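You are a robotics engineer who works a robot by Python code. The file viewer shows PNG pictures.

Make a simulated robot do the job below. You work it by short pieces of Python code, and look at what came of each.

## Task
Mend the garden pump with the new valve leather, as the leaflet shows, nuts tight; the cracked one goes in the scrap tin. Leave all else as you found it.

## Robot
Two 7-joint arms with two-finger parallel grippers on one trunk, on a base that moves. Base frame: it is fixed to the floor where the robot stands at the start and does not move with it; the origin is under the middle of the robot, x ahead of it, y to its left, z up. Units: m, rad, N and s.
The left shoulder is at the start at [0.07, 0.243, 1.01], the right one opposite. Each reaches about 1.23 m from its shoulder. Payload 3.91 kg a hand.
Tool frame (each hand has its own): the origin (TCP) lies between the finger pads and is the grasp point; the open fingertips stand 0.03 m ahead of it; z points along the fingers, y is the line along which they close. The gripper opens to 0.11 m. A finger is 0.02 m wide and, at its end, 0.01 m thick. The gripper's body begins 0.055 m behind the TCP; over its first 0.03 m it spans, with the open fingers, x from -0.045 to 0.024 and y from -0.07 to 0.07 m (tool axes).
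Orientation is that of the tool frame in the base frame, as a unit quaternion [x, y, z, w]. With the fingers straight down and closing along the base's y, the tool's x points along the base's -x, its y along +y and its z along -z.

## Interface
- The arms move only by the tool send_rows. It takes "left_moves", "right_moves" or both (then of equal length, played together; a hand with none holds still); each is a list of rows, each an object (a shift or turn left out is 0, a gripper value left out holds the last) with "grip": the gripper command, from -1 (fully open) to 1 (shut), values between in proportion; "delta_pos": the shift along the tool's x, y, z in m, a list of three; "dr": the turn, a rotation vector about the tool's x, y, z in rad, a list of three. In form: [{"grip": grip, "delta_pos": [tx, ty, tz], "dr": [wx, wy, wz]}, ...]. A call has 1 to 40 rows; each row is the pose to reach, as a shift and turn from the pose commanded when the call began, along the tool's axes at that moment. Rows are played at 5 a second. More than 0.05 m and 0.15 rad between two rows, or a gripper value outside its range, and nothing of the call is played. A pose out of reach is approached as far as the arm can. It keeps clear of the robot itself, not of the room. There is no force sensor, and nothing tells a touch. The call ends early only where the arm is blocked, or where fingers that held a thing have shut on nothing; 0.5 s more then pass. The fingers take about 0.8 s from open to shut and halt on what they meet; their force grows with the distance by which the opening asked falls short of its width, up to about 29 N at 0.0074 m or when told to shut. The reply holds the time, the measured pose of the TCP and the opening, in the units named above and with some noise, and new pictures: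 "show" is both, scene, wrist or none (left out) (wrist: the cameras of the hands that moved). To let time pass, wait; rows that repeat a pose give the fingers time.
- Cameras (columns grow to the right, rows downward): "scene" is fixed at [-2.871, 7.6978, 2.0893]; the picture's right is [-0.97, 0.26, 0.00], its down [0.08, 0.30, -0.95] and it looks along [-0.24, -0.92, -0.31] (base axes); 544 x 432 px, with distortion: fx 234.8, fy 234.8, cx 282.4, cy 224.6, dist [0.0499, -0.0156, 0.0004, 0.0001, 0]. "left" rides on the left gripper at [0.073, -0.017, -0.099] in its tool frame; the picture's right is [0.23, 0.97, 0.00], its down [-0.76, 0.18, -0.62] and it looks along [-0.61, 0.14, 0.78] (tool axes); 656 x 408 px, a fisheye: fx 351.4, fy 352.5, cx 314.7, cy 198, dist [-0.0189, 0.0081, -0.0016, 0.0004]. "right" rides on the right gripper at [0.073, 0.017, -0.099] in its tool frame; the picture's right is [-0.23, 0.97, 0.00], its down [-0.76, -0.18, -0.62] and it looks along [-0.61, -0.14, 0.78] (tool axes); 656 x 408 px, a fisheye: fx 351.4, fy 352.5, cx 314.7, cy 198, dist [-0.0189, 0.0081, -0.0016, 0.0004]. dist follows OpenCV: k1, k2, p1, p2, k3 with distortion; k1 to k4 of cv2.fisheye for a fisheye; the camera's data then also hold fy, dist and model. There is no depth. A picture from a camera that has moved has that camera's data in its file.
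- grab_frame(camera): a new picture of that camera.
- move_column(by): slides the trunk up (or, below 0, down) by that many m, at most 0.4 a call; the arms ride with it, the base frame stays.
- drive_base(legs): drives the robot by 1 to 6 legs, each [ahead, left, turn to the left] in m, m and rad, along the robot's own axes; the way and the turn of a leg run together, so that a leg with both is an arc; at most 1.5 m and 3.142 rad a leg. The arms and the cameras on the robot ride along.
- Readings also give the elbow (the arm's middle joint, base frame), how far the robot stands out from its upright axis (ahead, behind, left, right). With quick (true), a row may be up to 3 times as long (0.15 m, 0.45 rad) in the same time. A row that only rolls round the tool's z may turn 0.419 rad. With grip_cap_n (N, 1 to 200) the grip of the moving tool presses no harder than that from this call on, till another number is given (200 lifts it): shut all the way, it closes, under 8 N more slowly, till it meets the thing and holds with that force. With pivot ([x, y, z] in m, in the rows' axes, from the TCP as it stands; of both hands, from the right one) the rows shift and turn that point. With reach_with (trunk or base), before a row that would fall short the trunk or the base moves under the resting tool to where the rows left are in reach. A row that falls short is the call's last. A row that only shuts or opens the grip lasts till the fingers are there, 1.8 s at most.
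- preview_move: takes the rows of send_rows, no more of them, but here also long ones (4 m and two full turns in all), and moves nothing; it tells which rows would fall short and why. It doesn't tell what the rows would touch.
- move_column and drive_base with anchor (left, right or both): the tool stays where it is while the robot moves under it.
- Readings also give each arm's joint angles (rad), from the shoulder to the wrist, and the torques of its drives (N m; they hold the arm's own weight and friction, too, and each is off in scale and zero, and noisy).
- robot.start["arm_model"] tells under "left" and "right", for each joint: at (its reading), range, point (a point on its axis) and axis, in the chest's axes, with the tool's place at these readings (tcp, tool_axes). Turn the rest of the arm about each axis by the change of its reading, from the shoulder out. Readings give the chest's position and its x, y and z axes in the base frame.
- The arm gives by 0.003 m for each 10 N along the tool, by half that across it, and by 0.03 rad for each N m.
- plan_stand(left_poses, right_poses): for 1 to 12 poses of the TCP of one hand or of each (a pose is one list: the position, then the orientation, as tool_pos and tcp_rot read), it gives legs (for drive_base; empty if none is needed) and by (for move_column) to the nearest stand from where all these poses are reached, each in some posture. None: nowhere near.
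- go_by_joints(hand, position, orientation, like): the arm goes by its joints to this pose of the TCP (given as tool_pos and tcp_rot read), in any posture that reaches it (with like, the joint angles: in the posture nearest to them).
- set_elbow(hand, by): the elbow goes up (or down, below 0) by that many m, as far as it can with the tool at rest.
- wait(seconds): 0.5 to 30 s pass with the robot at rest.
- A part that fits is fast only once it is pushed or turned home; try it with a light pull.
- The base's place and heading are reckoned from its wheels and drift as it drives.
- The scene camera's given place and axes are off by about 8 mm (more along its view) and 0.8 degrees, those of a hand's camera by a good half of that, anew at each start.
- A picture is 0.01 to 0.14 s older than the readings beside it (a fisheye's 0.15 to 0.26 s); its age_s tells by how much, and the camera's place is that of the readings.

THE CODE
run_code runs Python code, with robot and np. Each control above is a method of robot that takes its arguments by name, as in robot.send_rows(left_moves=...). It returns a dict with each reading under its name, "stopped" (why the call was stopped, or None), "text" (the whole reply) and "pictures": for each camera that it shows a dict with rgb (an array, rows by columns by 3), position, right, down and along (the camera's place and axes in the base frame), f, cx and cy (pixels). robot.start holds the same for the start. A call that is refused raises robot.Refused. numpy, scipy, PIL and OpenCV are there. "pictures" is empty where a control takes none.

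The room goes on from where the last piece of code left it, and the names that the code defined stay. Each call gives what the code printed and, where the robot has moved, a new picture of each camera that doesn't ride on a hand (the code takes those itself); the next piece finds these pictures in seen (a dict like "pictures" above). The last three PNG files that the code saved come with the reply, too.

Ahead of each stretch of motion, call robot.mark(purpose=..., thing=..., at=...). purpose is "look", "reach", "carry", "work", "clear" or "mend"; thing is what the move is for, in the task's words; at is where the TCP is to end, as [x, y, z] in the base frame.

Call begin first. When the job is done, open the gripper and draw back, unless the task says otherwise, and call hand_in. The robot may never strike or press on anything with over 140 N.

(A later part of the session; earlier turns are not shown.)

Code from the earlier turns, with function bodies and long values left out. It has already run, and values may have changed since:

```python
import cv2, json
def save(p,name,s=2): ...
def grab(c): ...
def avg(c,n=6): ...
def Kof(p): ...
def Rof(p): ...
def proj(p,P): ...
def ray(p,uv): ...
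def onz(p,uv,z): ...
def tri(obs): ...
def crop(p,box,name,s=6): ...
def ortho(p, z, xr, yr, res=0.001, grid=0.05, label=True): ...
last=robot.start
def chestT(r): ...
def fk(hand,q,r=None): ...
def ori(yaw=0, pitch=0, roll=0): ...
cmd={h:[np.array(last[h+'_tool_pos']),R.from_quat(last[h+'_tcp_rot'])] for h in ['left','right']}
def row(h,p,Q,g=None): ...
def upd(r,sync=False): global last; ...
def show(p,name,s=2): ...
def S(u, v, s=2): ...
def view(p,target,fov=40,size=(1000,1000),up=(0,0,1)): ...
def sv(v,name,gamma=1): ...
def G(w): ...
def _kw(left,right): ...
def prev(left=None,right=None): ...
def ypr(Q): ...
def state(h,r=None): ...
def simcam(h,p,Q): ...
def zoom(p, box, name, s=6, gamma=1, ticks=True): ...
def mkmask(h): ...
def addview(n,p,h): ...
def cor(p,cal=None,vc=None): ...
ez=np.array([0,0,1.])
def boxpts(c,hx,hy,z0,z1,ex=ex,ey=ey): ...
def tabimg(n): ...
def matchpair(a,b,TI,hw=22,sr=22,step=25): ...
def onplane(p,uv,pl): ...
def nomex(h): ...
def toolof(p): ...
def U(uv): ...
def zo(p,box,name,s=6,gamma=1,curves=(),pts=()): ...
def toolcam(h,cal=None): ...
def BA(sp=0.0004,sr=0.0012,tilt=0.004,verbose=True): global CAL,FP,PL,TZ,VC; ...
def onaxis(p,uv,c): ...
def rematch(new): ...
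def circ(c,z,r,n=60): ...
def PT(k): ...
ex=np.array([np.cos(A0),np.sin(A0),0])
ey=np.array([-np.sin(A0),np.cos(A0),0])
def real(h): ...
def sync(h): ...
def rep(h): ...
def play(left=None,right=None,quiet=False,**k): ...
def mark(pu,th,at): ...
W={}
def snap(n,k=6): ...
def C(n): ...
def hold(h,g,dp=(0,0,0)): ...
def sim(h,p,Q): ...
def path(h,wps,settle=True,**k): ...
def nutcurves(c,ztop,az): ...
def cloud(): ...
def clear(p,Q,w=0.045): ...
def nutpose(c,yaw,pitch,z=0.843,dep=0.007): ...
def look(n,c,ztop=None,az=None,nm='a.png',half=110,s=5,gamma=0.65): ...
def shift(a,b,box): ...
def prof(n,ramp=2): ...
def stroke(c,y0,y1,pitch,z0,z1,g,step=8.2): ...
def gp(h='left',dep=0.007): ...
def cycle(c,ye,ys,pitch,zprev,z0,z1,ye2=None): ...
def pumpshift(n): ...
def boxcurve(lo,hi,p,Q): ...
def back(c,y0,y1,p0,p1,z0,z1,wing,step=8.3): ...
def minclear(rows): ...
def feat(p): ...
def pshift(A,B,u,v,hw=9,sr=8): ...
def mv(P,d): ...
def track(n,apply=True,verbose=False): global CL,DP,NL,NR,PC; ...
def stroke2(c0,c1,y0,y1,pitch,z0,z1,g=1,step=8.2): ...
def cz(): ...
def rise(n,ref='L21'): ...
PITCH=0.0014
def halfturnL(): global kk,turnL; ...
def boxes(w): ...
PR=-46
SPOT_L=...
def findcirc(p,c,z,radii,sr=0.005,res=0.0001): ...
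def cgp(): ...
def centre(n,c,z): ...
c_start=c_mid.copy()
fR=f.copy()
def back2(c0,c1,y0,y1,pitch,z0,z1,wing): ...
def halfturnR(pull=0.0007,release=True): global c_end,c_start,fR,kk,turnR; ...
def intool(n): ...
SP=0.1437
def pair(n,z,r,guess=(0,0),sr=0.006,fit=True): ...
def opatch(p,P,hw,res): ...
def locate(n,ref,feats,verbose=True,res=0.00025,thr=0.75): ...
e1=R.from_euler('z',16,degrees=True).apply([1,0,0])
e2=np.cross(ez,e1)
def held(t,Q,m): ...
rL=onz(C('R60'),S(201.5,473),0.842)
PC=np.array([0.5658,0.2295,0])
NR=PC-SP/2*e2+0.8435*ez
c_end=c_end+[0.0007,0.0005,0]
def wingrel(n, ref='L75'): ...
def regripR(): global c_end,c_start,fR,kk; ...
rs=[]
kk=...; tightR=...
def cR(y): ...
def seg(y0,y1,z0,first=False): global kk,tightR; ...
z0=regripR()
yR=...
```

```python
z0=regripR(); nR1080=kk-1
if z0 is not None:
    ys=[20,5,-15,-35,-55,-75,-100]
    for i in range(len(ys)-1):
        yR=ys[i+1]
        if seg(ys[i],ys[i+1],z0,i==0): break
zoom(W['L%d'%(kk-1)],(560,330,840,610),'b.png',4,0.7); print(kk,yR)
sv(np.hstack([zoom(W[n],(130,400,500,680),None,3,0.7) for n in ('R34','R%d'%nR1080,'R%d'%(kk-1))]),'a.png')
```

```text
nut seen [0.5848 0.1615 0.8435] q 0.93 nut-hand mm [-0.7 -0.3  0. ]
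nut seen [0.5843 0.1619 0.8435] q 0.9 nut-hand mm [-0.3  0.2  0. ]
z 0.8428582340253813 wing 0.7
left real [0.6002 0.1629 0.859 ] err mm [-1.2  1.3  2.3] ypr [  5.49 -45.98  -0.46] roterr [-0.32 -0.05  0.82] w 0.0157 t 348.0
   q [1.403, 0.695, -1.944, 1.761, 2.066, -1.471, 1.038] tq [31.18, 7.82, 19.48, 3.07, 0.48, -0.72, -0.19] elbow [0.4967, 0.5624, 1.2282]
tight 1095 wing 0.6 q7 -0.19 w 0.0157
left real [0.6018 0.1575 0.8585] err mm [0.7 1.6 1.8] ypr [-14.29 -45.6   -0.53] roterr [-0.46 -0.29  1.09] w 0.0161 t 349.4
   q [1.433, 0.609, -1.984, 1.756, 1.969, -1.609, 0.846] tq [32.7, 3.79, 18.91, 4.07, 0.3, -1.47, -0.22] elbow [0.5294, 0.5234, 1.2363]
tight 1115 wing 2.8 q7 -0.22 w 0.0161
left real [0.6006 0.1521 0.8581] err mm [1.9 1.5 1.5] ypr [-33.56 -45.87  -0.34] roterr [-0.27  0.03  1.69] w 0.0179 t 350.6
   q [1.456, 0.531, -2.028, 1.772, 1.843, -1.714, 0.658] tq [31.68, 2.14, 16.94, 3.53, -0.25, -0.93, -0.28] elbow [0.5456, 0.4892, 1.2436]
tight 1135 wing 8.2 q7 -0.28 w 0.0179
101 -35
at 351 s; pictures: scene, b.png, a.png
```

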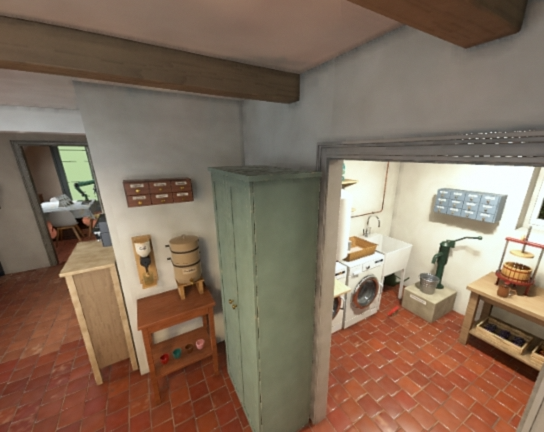

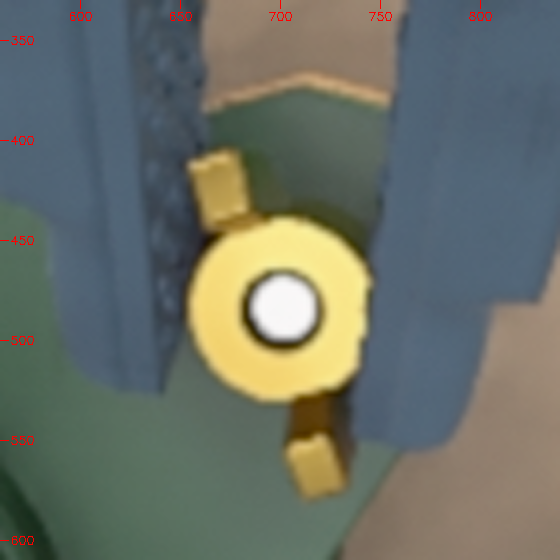

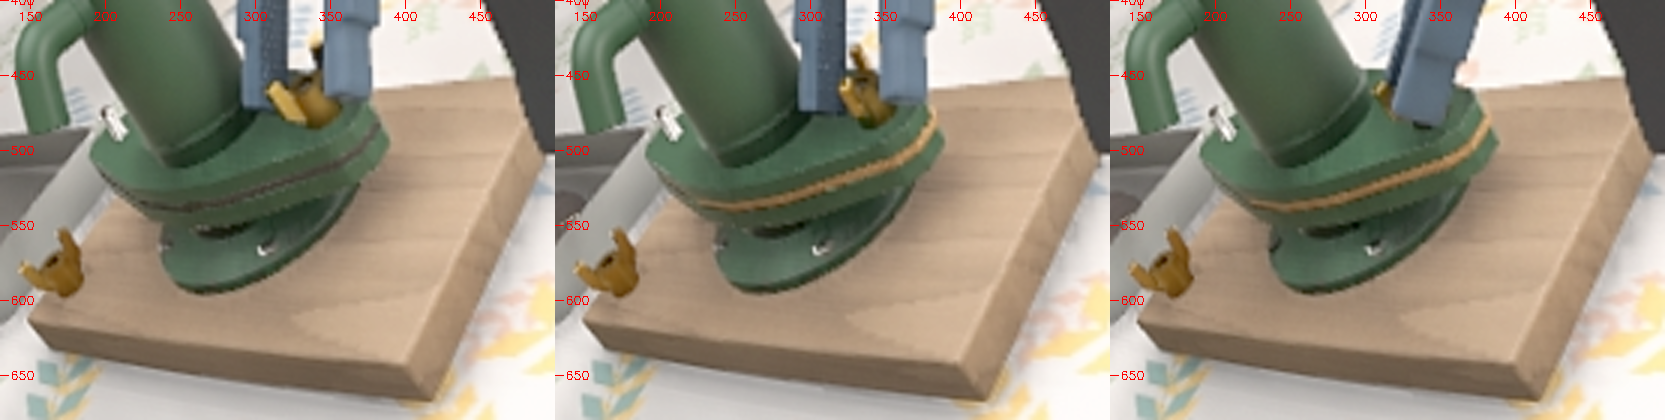

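```python
def nutang(): return ypr(real('left')[1])[0]+22.5+wingrel('L%d'%(kk-1))
a0=nutang(); print(a0)
for i in range(3):
    seg(yR,yR-8,z0); yR-=8; a1=nutang(); print('nut advanced',a0-a1,a1); d=a0-a1; a0=a1
    if d<3.5 or last['left_width']>0.022 or last['stopped']: break
zoom(W['L%d'%(kk-1)],(560,330,840,610),'b.png',4,0.7); print(kk,yR)
sv(np.hstack([zoom(W[n],(130,400,500,680),None,3,0.7) for n in ('R%d'%nR1080,'R%d'%(kk-1))]),'a.png')
```

```text
-2.855764550215458
left real [0.5992 0.1507 0.8591] err mm [1.9 1.9 2.6] ypr [-41.71 -45.88  -0.18] roterr [-0.17 -0.01  1.42] w 0.0188 t 351.5
   q [1.466, 0.504, -2.046, 1.791, 1.777, -1.749, 0.578] tq [31.71, 1.95, 17.67, 3.85, -0.16, -0.6, -0.38] elbow [0.5584, 0.4751, 1.2502]
tight 1143 wing 10.5 q7 -0.38 w 0.0188
nut advanced 6.275194397956479 -9.130958948171937
left real [0.598  0.1489 0.859 ] err mm [2.4 1.7 2.5] ypr [-50.11 -45.57  -0.4 ] roterr [-0.51 -0.06  1.18] w 0.0195 t 353.0
   q [1.487, 0.478, -2.075, 1.819, 1.716, -1.761, 0.497] tq [32.34, 3.05, 17.71, 4.15, 0.56, -1.59, -0.38] elbow [0.5614, 0.4625, 1.2571]
tight 1151 wing 12.5 q7 -0.38 w 0.0195
nut advanced 6.270876324873328 -15.401835273045265
left real [0.5966 0.1449 0.858 ] err mm [ 2.8 -1.   1.5] ypr [-57.71 -45.45  -0.08] roterr [-0.5  -0.24  1.35] w 0.0205 t 354.1
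   q [1.497, 0.456, -2.096, 1.847, 1.646, -1.78, 0.426] tq [29.34, 1.64, 14.15, 5.9, 1.36, -1.39, -0.55] elbow [0.5643, 0.4504, 1.2616]
tight 1159 wing 16.3 q7 -0.55 w 0.0205
nut advanced 3.5048454467986296 -18.906680719843894
104 -59
at 354 s; pictures: scene, b.png, a.png
```

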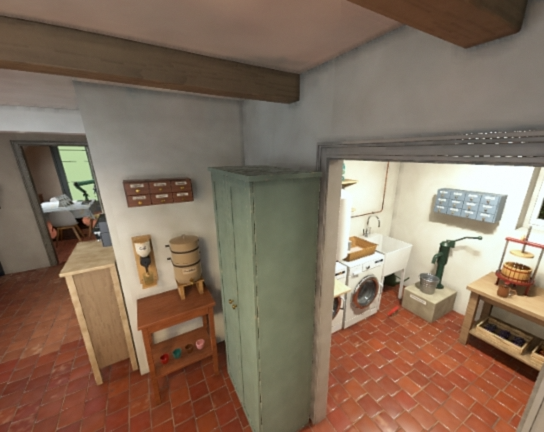

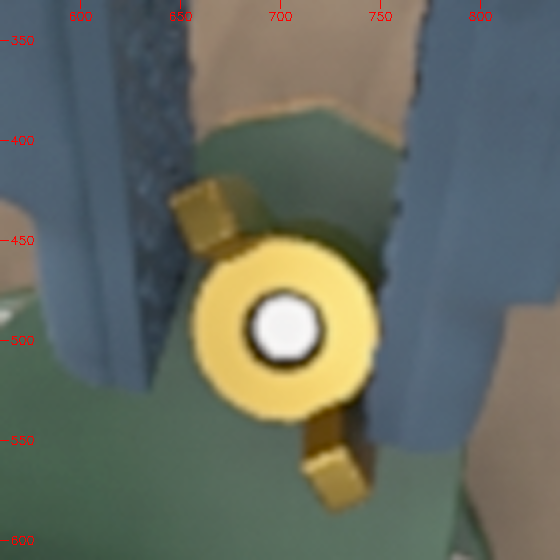

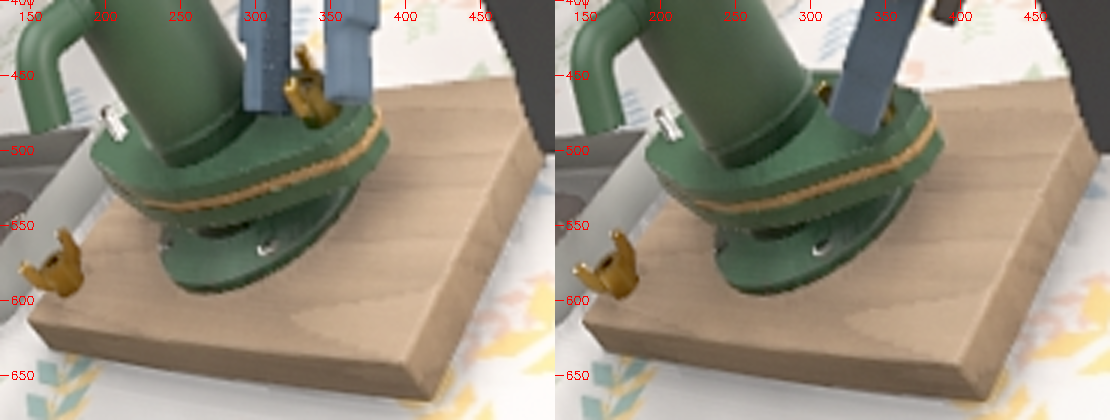

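```python
def wingaz(p,f,guess,zt=0.010):
    th=np.radians(guess+np.arange(-30,30,0.25)); pr_=0
    for s in (1,-1):
        for r in (0.0125,0.0135,0.0145):
            uv=proj(p,np.stack([f[0]+s*r*np.cos(th),f[1]+s*r*np.sin(th),0*th+f[2]+zt],-1)).astype(np.float32)
            v=cv2.remap(p['rgb'],uv[None,:,0],uv[None,:,1],cv2.INTER_LINEAR)[0].astype(float); y=np.clip(v[:,0]-v[:,2],0,None); pr_=pr_+y/max(y.max(),1)
    w=np.clip(pr_-0.8*pr_.max(),0,None); return np.degrees((w*th).sum()/w.sum())
fs=[findcirc(C(n),SPOT_L,0.7962,(0.0038,0.009))[0] for n in ('L49','L50','L51','L57','L62','L67','L68','L70')]; print(np.array(fs)); fL=np.mean(fs,0); print(fL,SPOT_L)
d=onz(C('L49'),S(362,686),0.806)-onz(C('L49'),S(304,741),0.806); wL=np.degrees(np.arctan2(d[1],d[0])); print('wing',wL)
p0,Q0=cmd['left']; g=G(0.038)
mark('clear','right wing nut',p0+0.06*ez); play(left=[(p0,Q0,g)]); snap('L104',4); kk=105; print('nut angle after release',nutang())
pg,Qg=nutpose(SPOT_L+[-0.0008,-0.0008,0],-31.5,48,0.7935); g=G(0.034)
wl=[(p0+0.05*ez-0.015*ey+0.005*ex,ori(-59,-43),None,0.02),([0.612,0.17,0.99],ori(-52,-25)),([0.572,0.275,1.012],ori(-45,-6),g),([0.515,0.345,0.955],ori(-38,16)),(pg+0.05*ez,ori(-31.5,44)),(pg,Qg,g,0.015)]
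pl=path('left',wl,v=0.03,w=0.135,blend=0.8); print(len(pl),minclear(pl)); r=prev(pl)
if 'short' not in r['text'] and minclear(pl)[0]>12 and abs(wL+9.5)<5:
    mark('reach','left wing nut',pg); play(left=pl); print(gp())
    i1=look('L105',fL,0.7962,-9.5,None,half=130,s=5); i0=zoom(W['L31'],(570,355,830,615),None,5,0.65); sv(np.hstack([i1,i0]),'a.png'); zoom(snap('R105',8),(60,400,460,700),'b.png',6,0.7); show(W['L105'],'c.png',1.5)
```

```text
[[0.4799 0.3141 0.7962]
 [0.4792 0.3146 0.7962]
 [0.4781 0.3156 0.7962]
 [0.4789 0.3158 0.7962]
 [0.4804 0.3151 0.7962]
 [0.4775 0.3149 0.7962]
 [0.4783 0.3156 0.7962]
 [0.477  0.3152 0.7962]]
[0.4786 0.3151 0.7962] [0.4814 0.3161 0.    ]
wing -9.616394844535398
left real [0.5958 0.1444 0.8577] err mm [ 2.  -1.5  1.2] ypr [-58.55 -46.06   0.37] roterr [ 0.18 -0.19  0.18] w 0.0374 t 355.4
   q [1.496, 0.443, -2.101, 1.84, 1.637, -1.789, 0.417] tq [33.33, 3.22, 18.51, 1.78, -0.09, -0.71, -0.03] elbow [0.5696, 0.4456, 1.258]
nut angle after release -18.850260052691777
24 (24.0, 't2', 7)
every row is in reach
left real [0.4663 0.3243 0.8103] err mm [0.2 0.  1.4] ypr [-31.29  47.99  -0.1 ] roterr [-0.05  0.04  0.13] w 0.0345 t 360.5
   q [0.995, 1.386, -1.979, 2.344, -0.358, -0.59, 1.478] tq [10.86, 29.02, 11.27, 7.7, -0.63, -0.16, -0.06] elbow [0.1731, 0.7663, 1.2334]
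[0.4808 0.3154 0.7949]
at 360 s; pictures: scene, a.png, b.png, c.png
```

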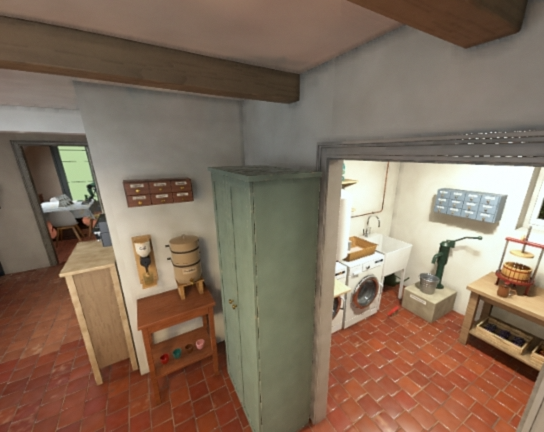

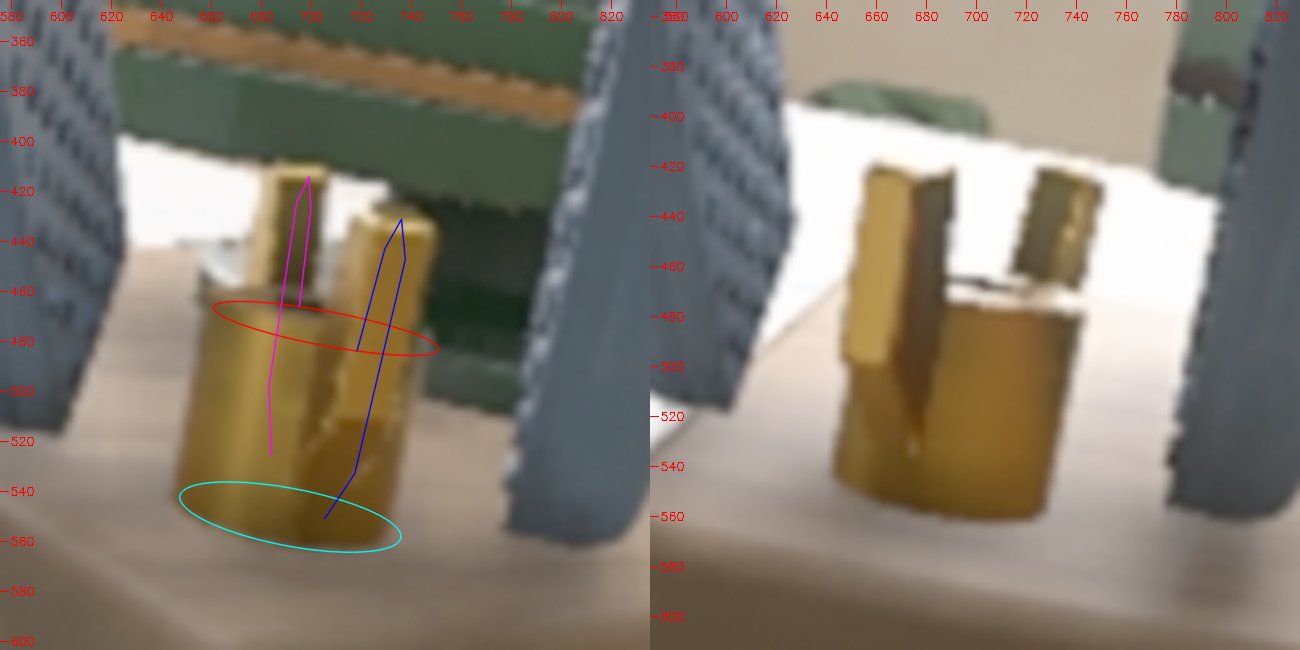

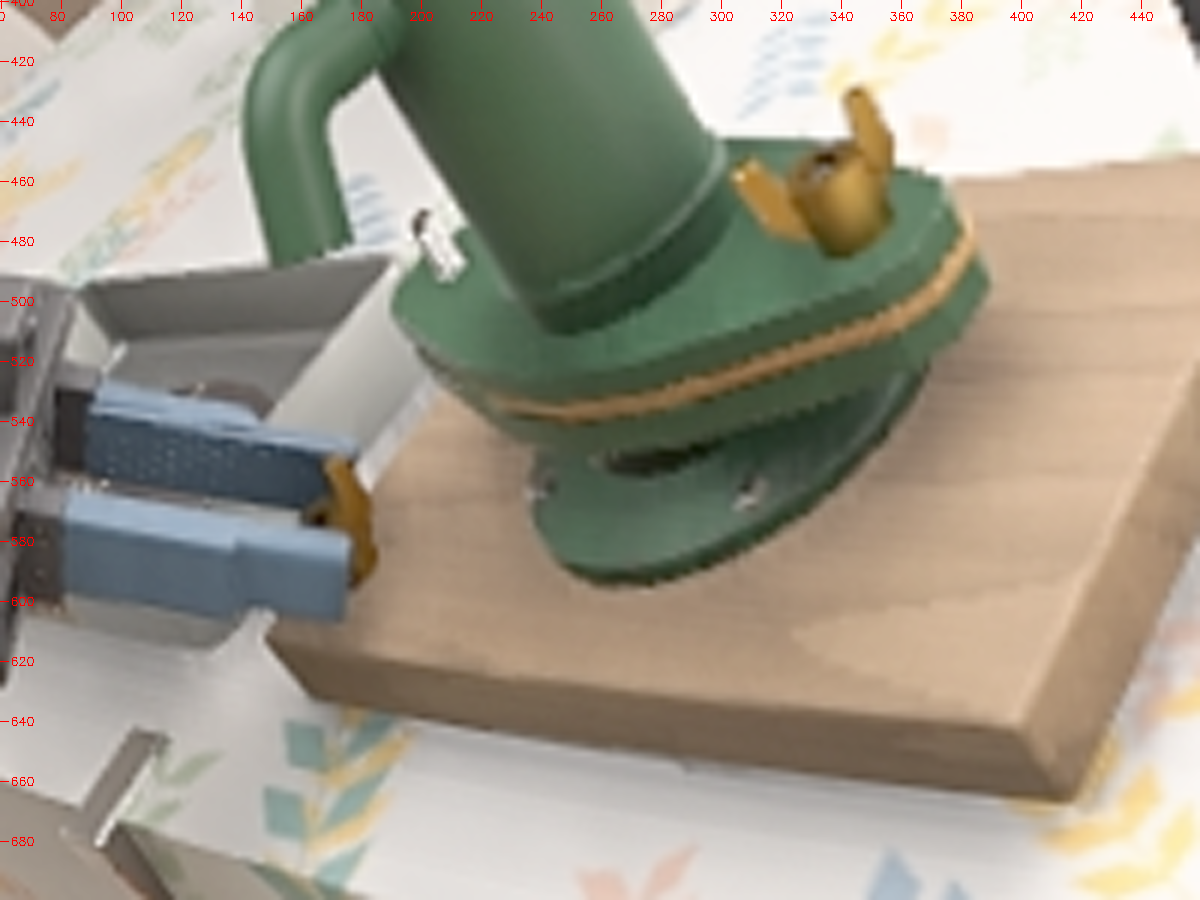

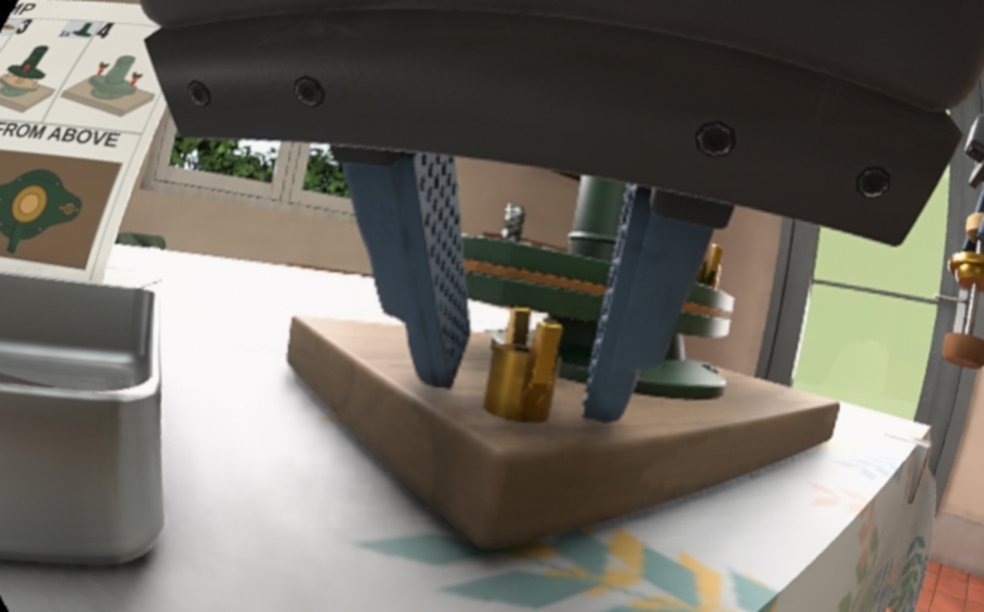

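```python
cL_end=np.array([0.5455,0.2985,0]); ph,Qh=nutpose(cL_end,12,48,0.8592)
mark('carry','left wing nut',ph); play(left=hold('left',1,(-0.0003,-0.0006,0))); snap('L106',6)
p0,Q0=cmd['left']
pl=path('left',[(p0+0.02*ez,None,None,0.012),(p0+0.075*ez+0.02*ex-0.005*ey,ori(-8,48)),(ph+0.014*ez,Qh,None,0.018),(ph,Qh,None,0.005)],v=0.022,blend=0.7); print(minclear(pl)); r=prev(pl)
if 0.015<last['left_width']<0.0172 and minclear(pl)[0]>6 and 'short' not in r['text']:
    play(left=pl); snap('L107',10); snap('R107',12); print(gp())
    sv(np.hstack([zoom(W[n],(570,380,830,680),None,5,0.65) for n in ('L107','L29')]),'a.png')
    zo(C('R107'),(140,410,260,530),'b.png',14,0.7,[np.array([rL-0.014*ez,rL+0.025*ez])]); sv(np.vstack([zoom(W[n],(300,200,1312,816),None,2,0.65) for n in ('L107','L29')]),'c.png')
```

```text
left real [0.4657 0.325  0.8124] err mm [-0.   1.3  3.5] ypr [-31.25  48.15  -0.27] roterr [-0.23 -0.04  0.05] w 0.0159 t 361.9
   q [0.993, 1.389, -1.977, 2.344, -0.36, -0.585, 1.48] tq [10.88, 29.09, 11.86, 7.57, -0.82, 0.05, -0.1] elbow [0.17, 0.7695, 1.2302]
(12.5, 'body', 13)
every row is in reach
left real [0.528  0.2966 0.877 ] err mm [-0.8  1.7  2.4] ypr [11.98 47.91 -0.38] roterr [-0.27  0.03 -0.3 ] w 0.0159 t 365.1
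   q [1.025, 1.152, -1.836, 2.44, -0.047, -1.44, 1.827] tq [16.29, 23.14, 13.86, 7.71, -1.01, -0.26, -0.17] elbow [0.2806, 0.7236, 1.176]
[0.5447 0.3    0.8616]
Traceback (most recent call last):
  File "code68", line 8, in <module>
    sv(np.hstack([zoom(W[n],(570,380,830,680),None,5,0.65) for n in ('L107','L29')]),'a.png')
                       ~^^^
KeyError: 'L29'
at 365 s; pictures: scene
```

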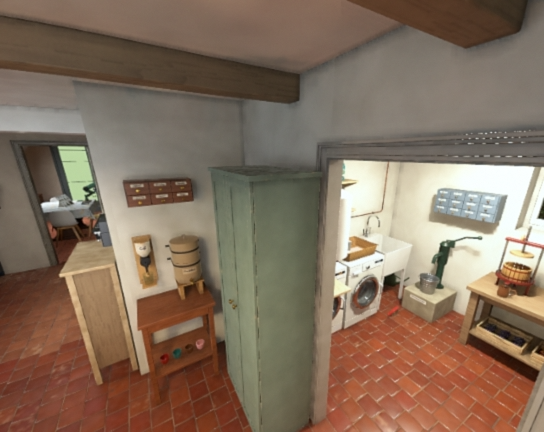

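```python
a=C('L107'); g_=gp()
sv(np.hstack([zo(a,(570,380,830,680),None,5,0.65,[np.array([g_-0.04*ez,g_+0.015*ez])]),zoom(W['L27'],(570,380,830,680),None,5,0.65)]),'a.png')
zo(C('R107'),(140,410,260,530),'b.png',14,0.7,[np.array([rL-0.014*ez,rL+0.025*ez])]); sv(np.vstack([zoom(W[n],(300,200,1312,816),None,2,0.65) for n in ('L107','L27')]),'c.png')
```

```text
at 365 s; pictures: a.png, b.png, c.png
```

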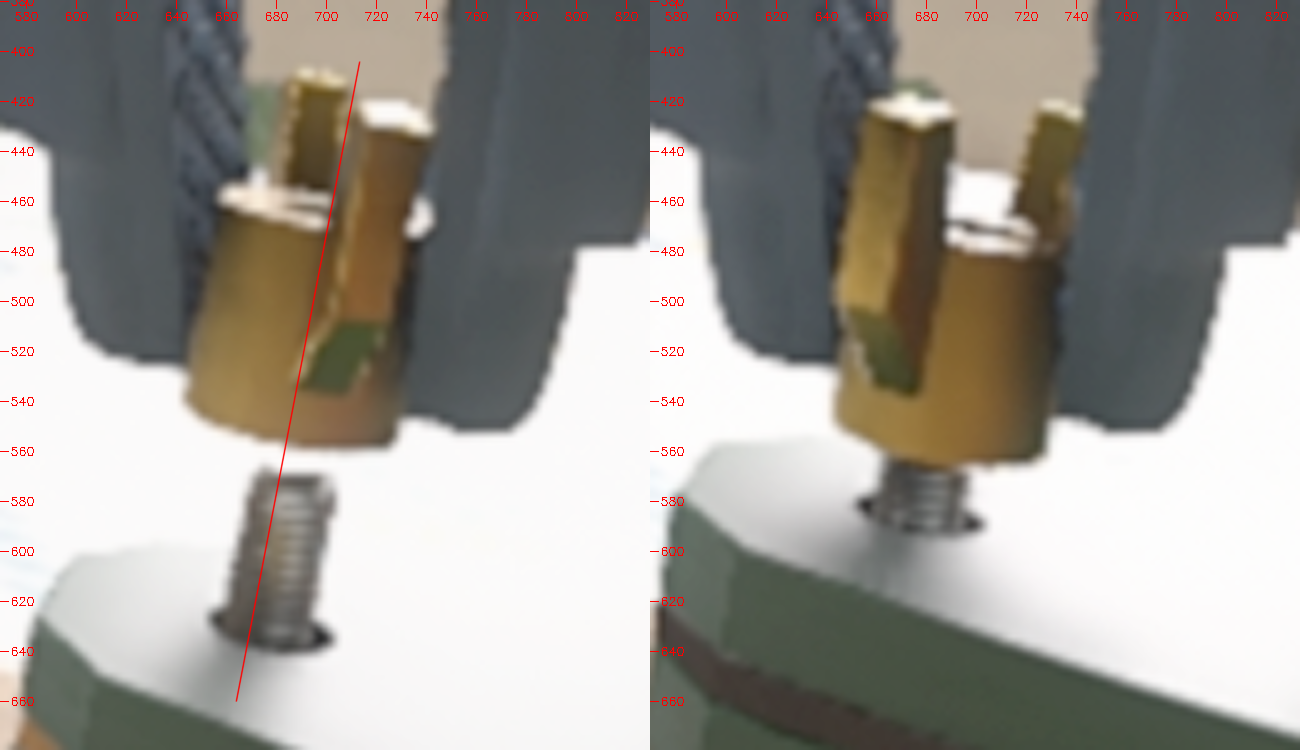

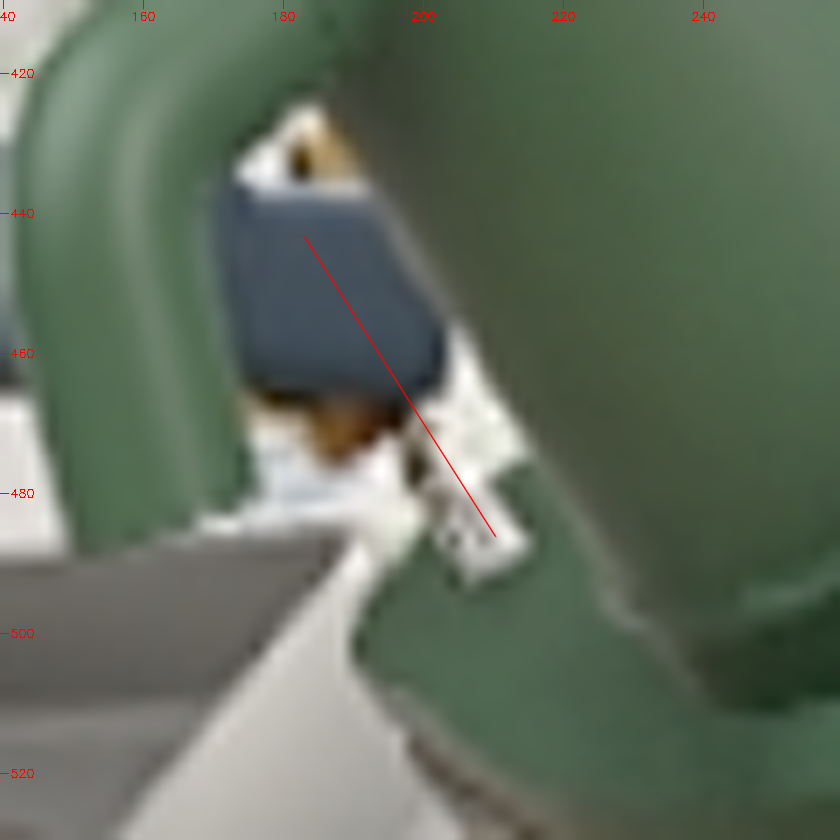

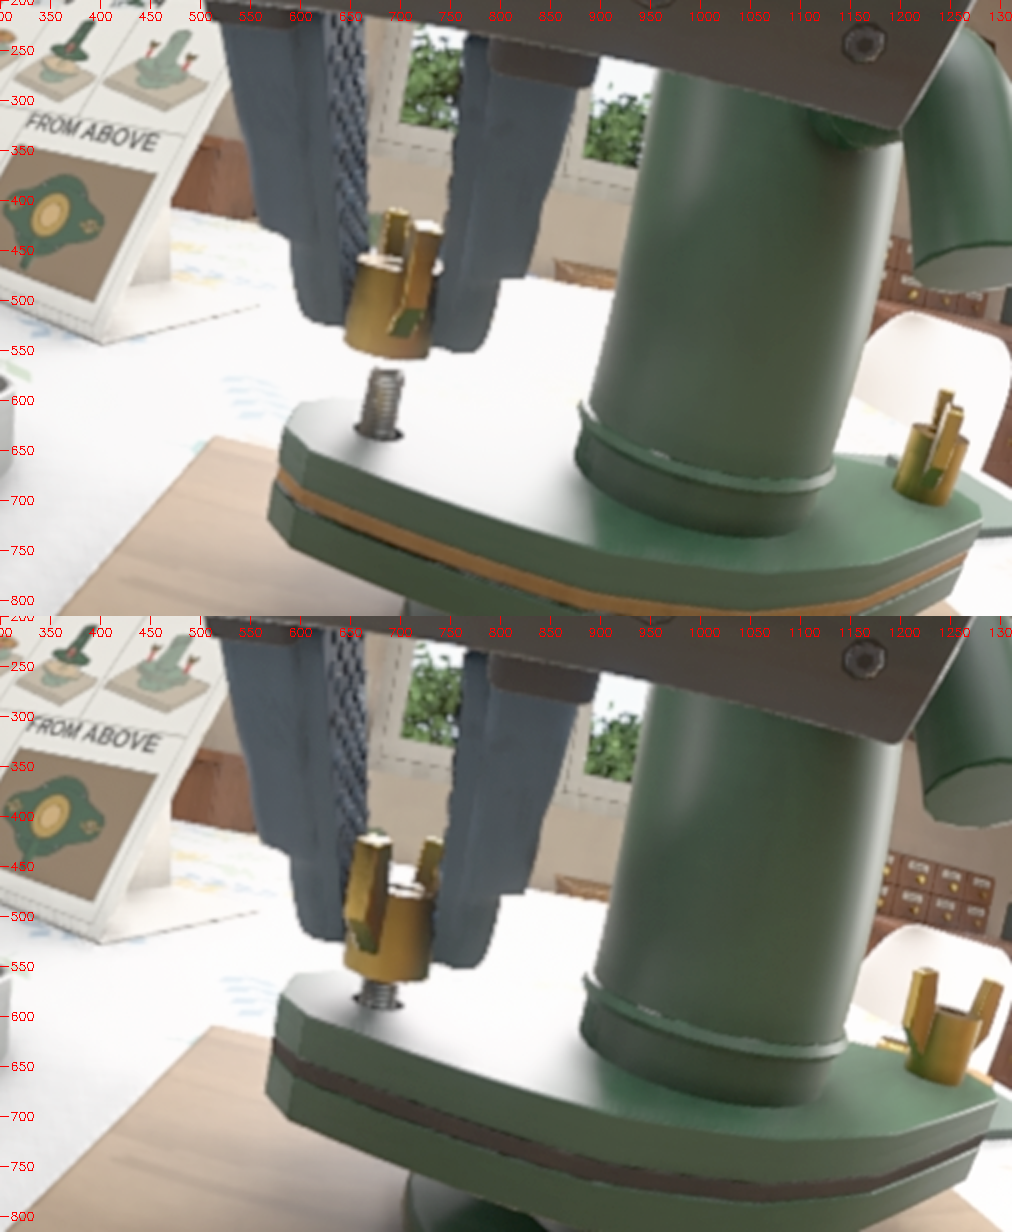

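```python
def studpos(n,uvL,uvR):
    a=C(n); dl=ray(a,S(*uvL)); dr=ray(a,S(*uvR)); t=np.linalg.solve(np.array([dl[:2],-dr[:2]]).T,SP*e2[:2]); P=a['position']+t[0]*dl
    tp,Q=toolof(W[n]); g_=tp+Q.apply([0,0,0.023]); d=P-g_; print(n,'stud - grip point: fwd',round(d@e1*1000,1),'left',round(d@e2*1000,1),'z',round(d[2]*1000,1),'right nut z',(a['position']+t[1]*dr)[2]-g_[2])
sv(np.vstack([np.hstack([zoom(W['L107'],(1180,570,1310,720),None,7,0.7),zoom(W['L27'],(1180,540,1310,690),None,7,0.7)]),np.hstack([zoom(W['L107'],(560,590,690,740),None,7,0.7),zoom(W['L27'],(560,550,690,700),None,7,0.7)])]),'a.png')
studpos('L107',(678,631),(1227,688)); studpos('L27',(678,586),(1239,652))
```

```text
L107 stud - grip point: fwd -1.2 left -1.7 z -32.2 right nut z -0.030536934429305274
L27 stud - grip point: fwd -1.3 left 0.0 z -22.5 right nut z -0.019737983237927526
at 365 s; pictures: a.png
```

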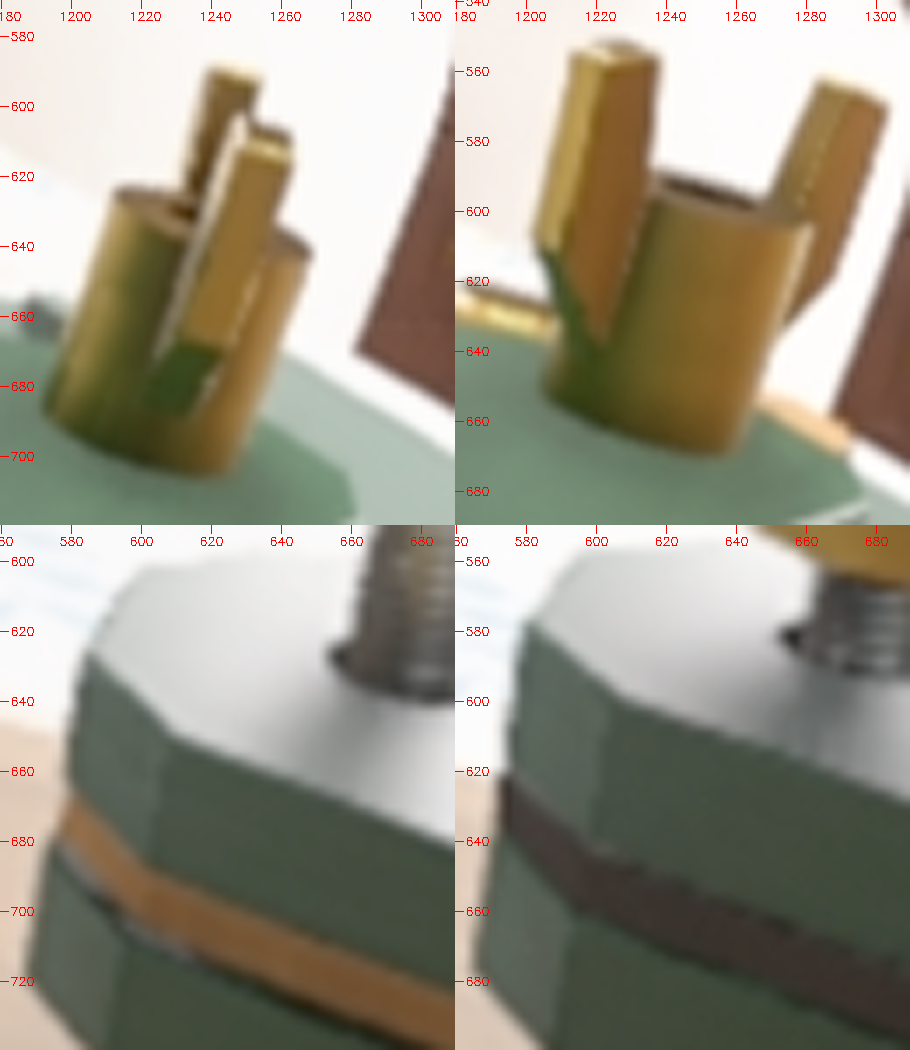

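```python
def side(n,off,yr=(0.11,-0.11),zr=(0.795,0.86),res=0.00016,corr=None):
    # unrolled view of the flange's front edge
    a=C(n); ys_=np.arange(yr[0],yr[1],-res); zs_=np.arange(zr[1],zr[0],-res)
    xs_=-np.interp(abs(ys_),[0,0.02,0.045,0.083,0.094,0.11],[0.046,0.044,0.036,0.018,0.0,0.0])
    P=(PC+off)[None,None]+xs_[None,:,None]*e1+ys_[None,:,None]*e2+zs_[:,None,None]*ez; uv=proj(a,P).astype(np.float32)
    return cv2.remap(a['rgb'],uv[...,0],uv[...,1],cv2.INTER_CUBIC)
sv(np.vstack([side(n,np.zeros(3)) for n in ('L27','L107','L106')]),'a.png',0.55)
zoom(W['L105'],(600,280,1120,500),'b.png',5,0.55);
```

```text
at 365 s; pictures: a.png, b.png
```

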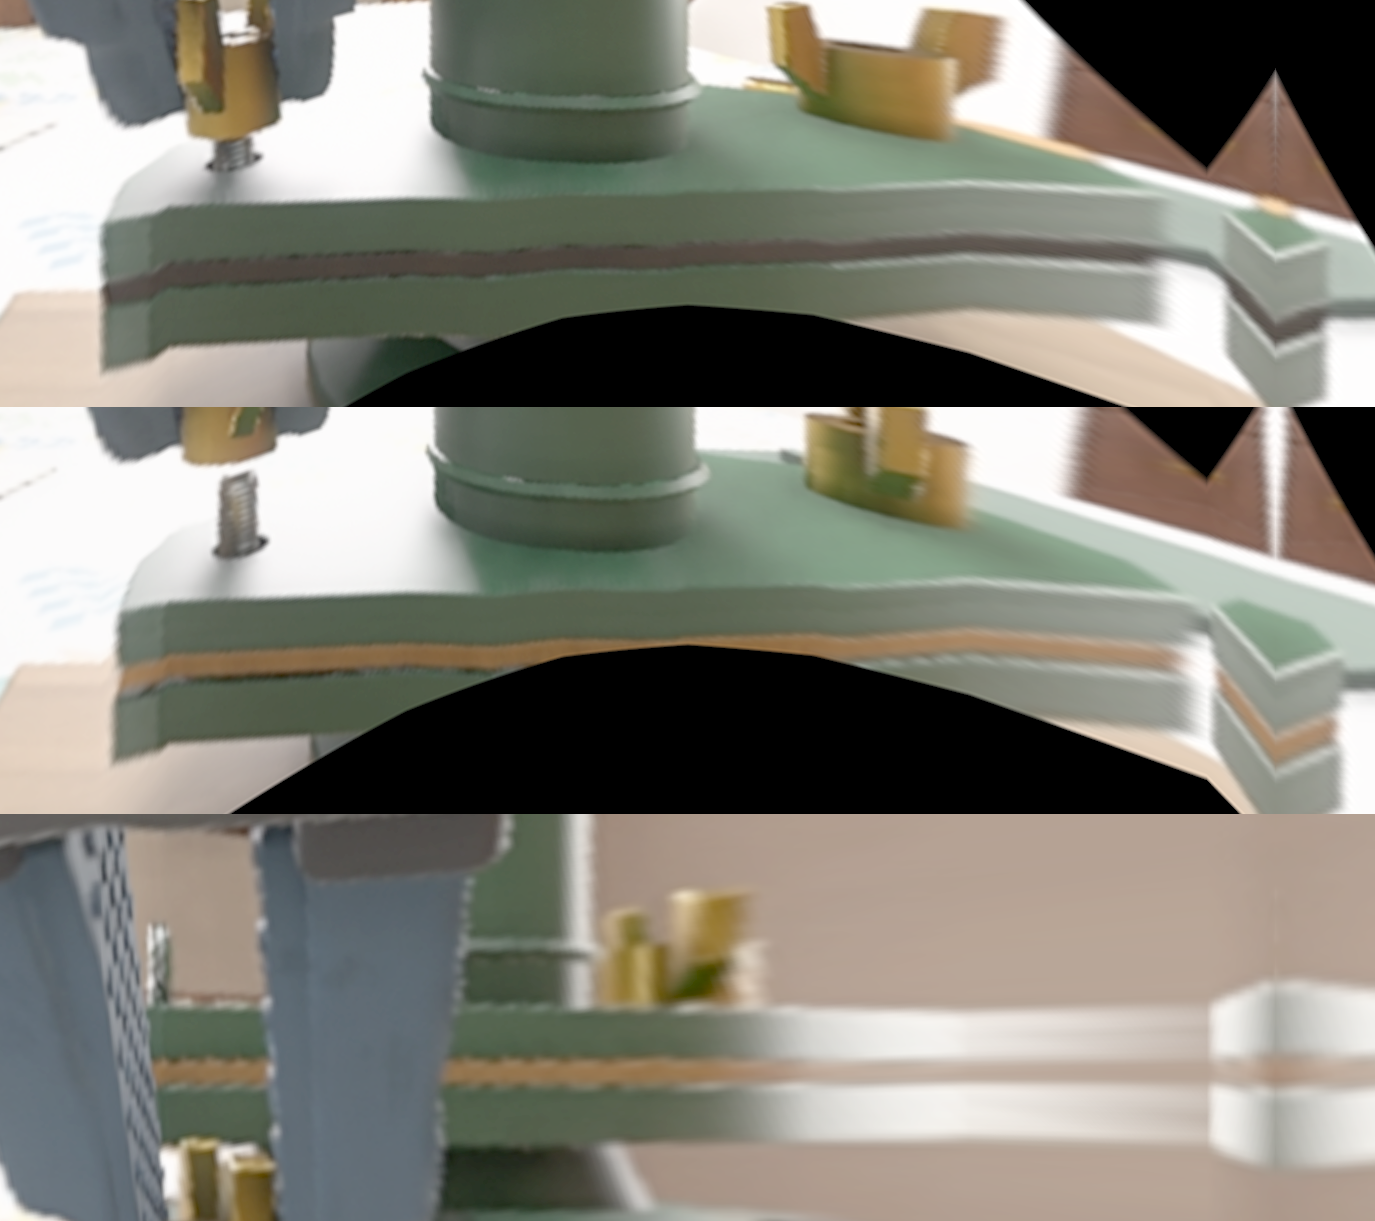

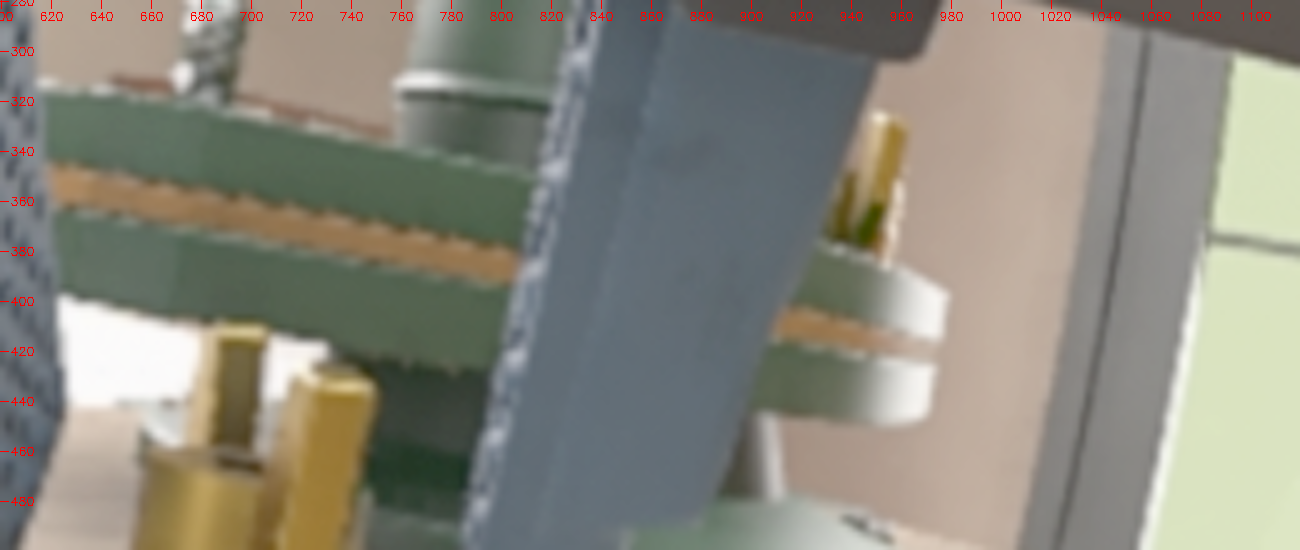

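```python
cL_end=cL_end-0.0012*e2+0.0001*e1
mark('work','left wing nut',nutpose(cL_end,12,48,0.844)[0])
play(left=[nutpose(cL_end,12,48,0.8592-d)+(1,) for d in (0.0005,0.002,0.004,0.0065,0.0088,0.009)]); snap('L108',8); snap('R108',8); print(gp())
sv(np.hstack([zoom(W[n],(570,380,830,680),None,5,0.65) for n in ('L107','L108')]),'a.png')
zo(C('R108'),(140,410,260,530),'b.png',10,0.7,[np.array([rL-0.014*ez,rL+0.025*ez])]); print(pshift(feat(W['L107']),feat(W['L108']),705,470,20))
```

```text
left real [0.5286 0.2953 0.8709] err mm [-0.6  1.5  5.3] ypr [12.46 48.6  -0.18] roterr [ 0.01 -0.61  0.33] w 0.0159 t 366.5
   q [1.012, 1.14, -1.834, 2.431, -0.066, -1.452, 1.838] tq [13.66, 20.38, 10.16, 4.79, -0.05, 0.59, -0.04] elbow [0.2858, 0.7186, 1.1715]
[0.5456 0.2988 0.8557]
(array([0.0275, 0.0623]), 0.9687713384628296)
at 367 s; pictures: scene, a.png, b.png
```

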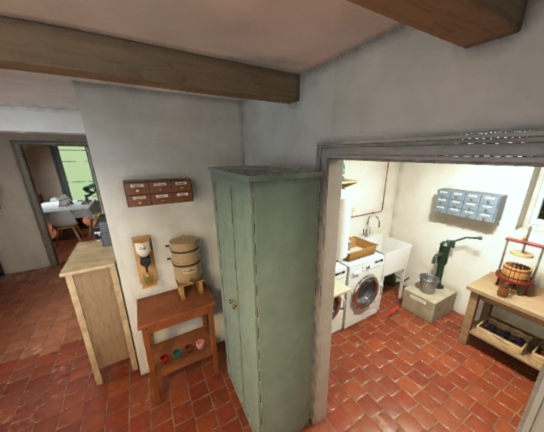

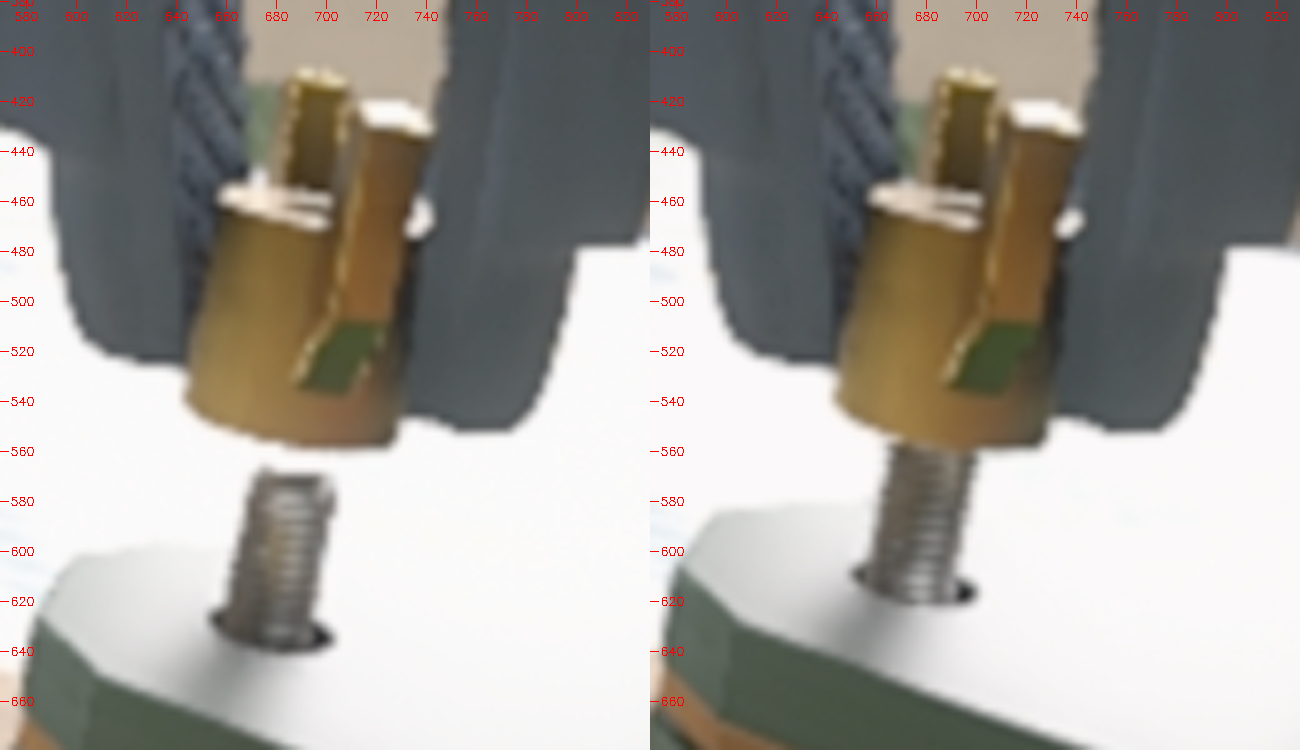

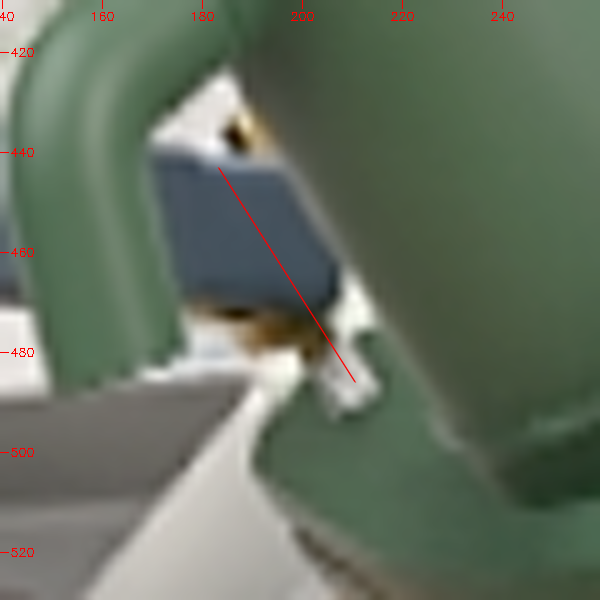

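```python
d,mx=pshift(feat(W['L107']),feat(W['L108']),1225,670,16,14); print(d,mx)
studpos('L107',(677,631),(1219,695)); studpos('L27',(678,586),(1232,660)); studpos('L108',(675,613),(1219+2*d[0],695+2*d[1]))
sL=onz(C('R108'),S(209.5,488),0.828); print(sL)
sv(np.hstack([zo(C(n),(165,440,235,510),None,20,0.6,[circ(sL,0.828,0.004),circ(sL,z,0.0093)]) for n,z in (('R107',0.8455),('R108',0.8413))]),'b.png')
# hub width in the hand pictures, from its edges against the white cloth
for n,v in (('L27',541),('L107',535),('L108',535),('L25',541)):
    im=W[n]['rgb'][::-1,::-1].astype(np.float32)[...,2]; o=[]
    for (u0,v0),sg in (((644,v),1),((729,v+16),-1)):
        us=np.arange(-8,8,0.1); pr_=cv2.remap(im,((u0+sg*us+0.5)/2-0.5)[None].astype(np.float32),((v0+sg*us*0.19+0.5)/2-0.5)[None].astype(np.float32),cv2.INTER_LINEAR)[0]
        th=(pr_[:15].mean()+pr_[-15:].mean())/2; o.append(u0+sg*us[np.argmax(pr_<th)])
    print(n,o,o[1]-o[0])
```

```text
[ 2.5004 -6.8146] 0.8269316554069519
L107 stud - grip point: fwd 0.7 left -1.5 z -33.0 right nut z -0.03331235239469166
L27 stud - grip point: fwd 0.3 left 0.1 z -23.0 right nut z -0.02249616932394738
L108 stud - grip point: fwd 1.4 left -0.3 z -29.2 right nut z -0.029195326244370934
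[0.5449 0.2972 0.828 ]
L27 [np.float64(643.0), np.float64(728.7)] 85.70000000000005
L107 [np.float64(643.8), np.float64(729.3000000000001)] 85.50000000000011
L108 [np.float64(643.9), np.float64(729.3000000000001)] 85.40000000000009
L25 [np.float64(643.1), np.float64(728.8000000000001)] 85.70000000000005
at 367 s; pictures: b.png
```

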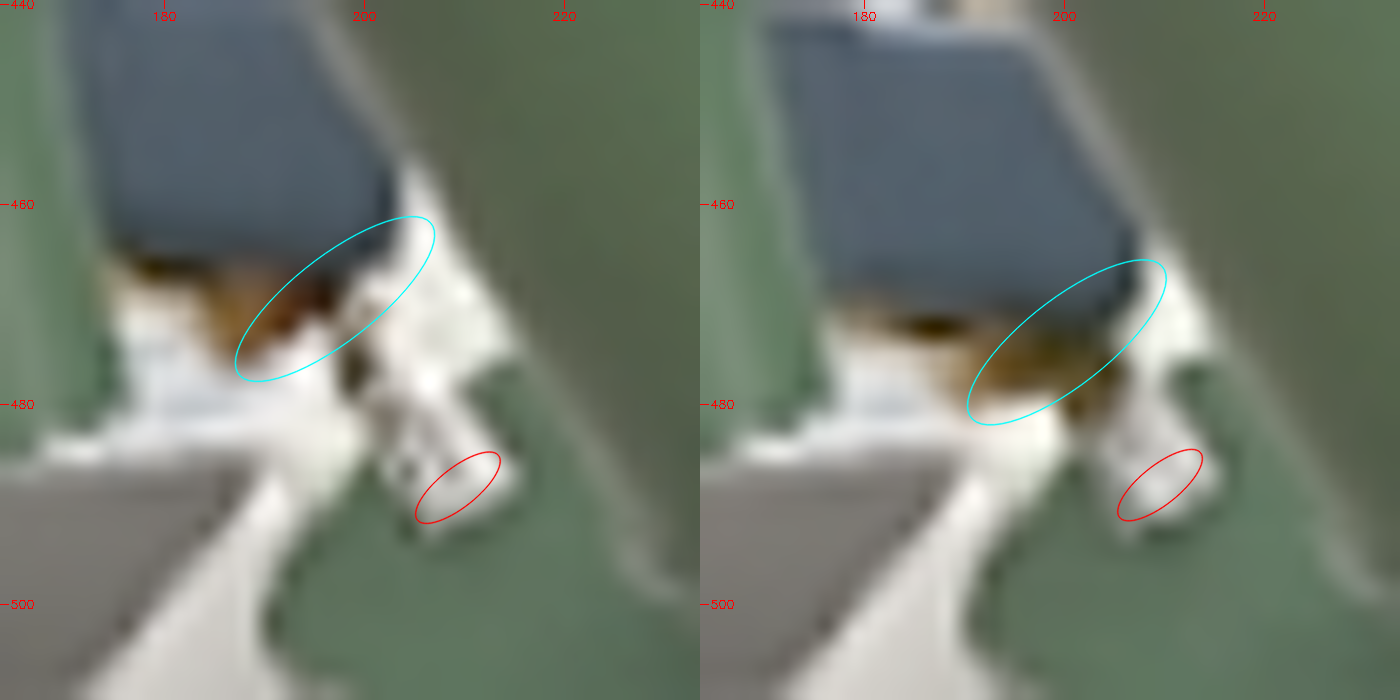

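```python
c0=cL_end.copy(); cL_end=cL_end+0.0012*e1-0.0002*e2
mark('mend','left wing nut',nutpose(cL_end,12,48,0.849)[0])
play(left=[nutpose((c0+cL_end)/2,12,48,0.8535)+(1,)]+[nutpose(cL_end,12,48,z)+(1,) for z in (0.854,0.8525,0.8508,0.8496,0.8495)]); snap('L109',8); snap('R109',8); print(gp())
sv(np.hstack([zoom(W[n],(570,380,830,680),None,5,0.65) for n in ('L108','L109')]),'a.png')
d,mx=pshift(feat(W['L108']),feat(W['L109']),1230,656,16,14); d2,m2=pshift(feat(W['L108']),feat(W['L109']),675,622,12,18); print(d,mx,d2,m2)
studpos('L109',(675+2*d2[0],613+2*d2[1]),(1224+2*d[0],681.4+2*d[1]))
```

```text
left real [0.5302 0.2958 0.8663] err mm [-0.2  1.8  1.5] ypr [12.21 48.01 -0.05] roterr [-0.03 -0.02  0.17] w 0.0158 t 368.7
   q [1.009, 1.138, -1.833, 2.424, -0.058, -1.445, 1.834] tq [16.96, 21.95, 13.57, 8.12, -1.07, -0.23, -0.07] elbow [0.2826, 0.7187, 1.1716]
[0.5468 0.2993 0.851 ]
[ 3.708 -7.78 ] 0.9370162487030029 [ 0.5039 -8.9702] 0.9177504777908325
L109 stud - grip point: fwd -0.4 left 0.2 z -24.8 right nut z -0.024763612234310894
at 370 s; pictures: scene, a.png
```

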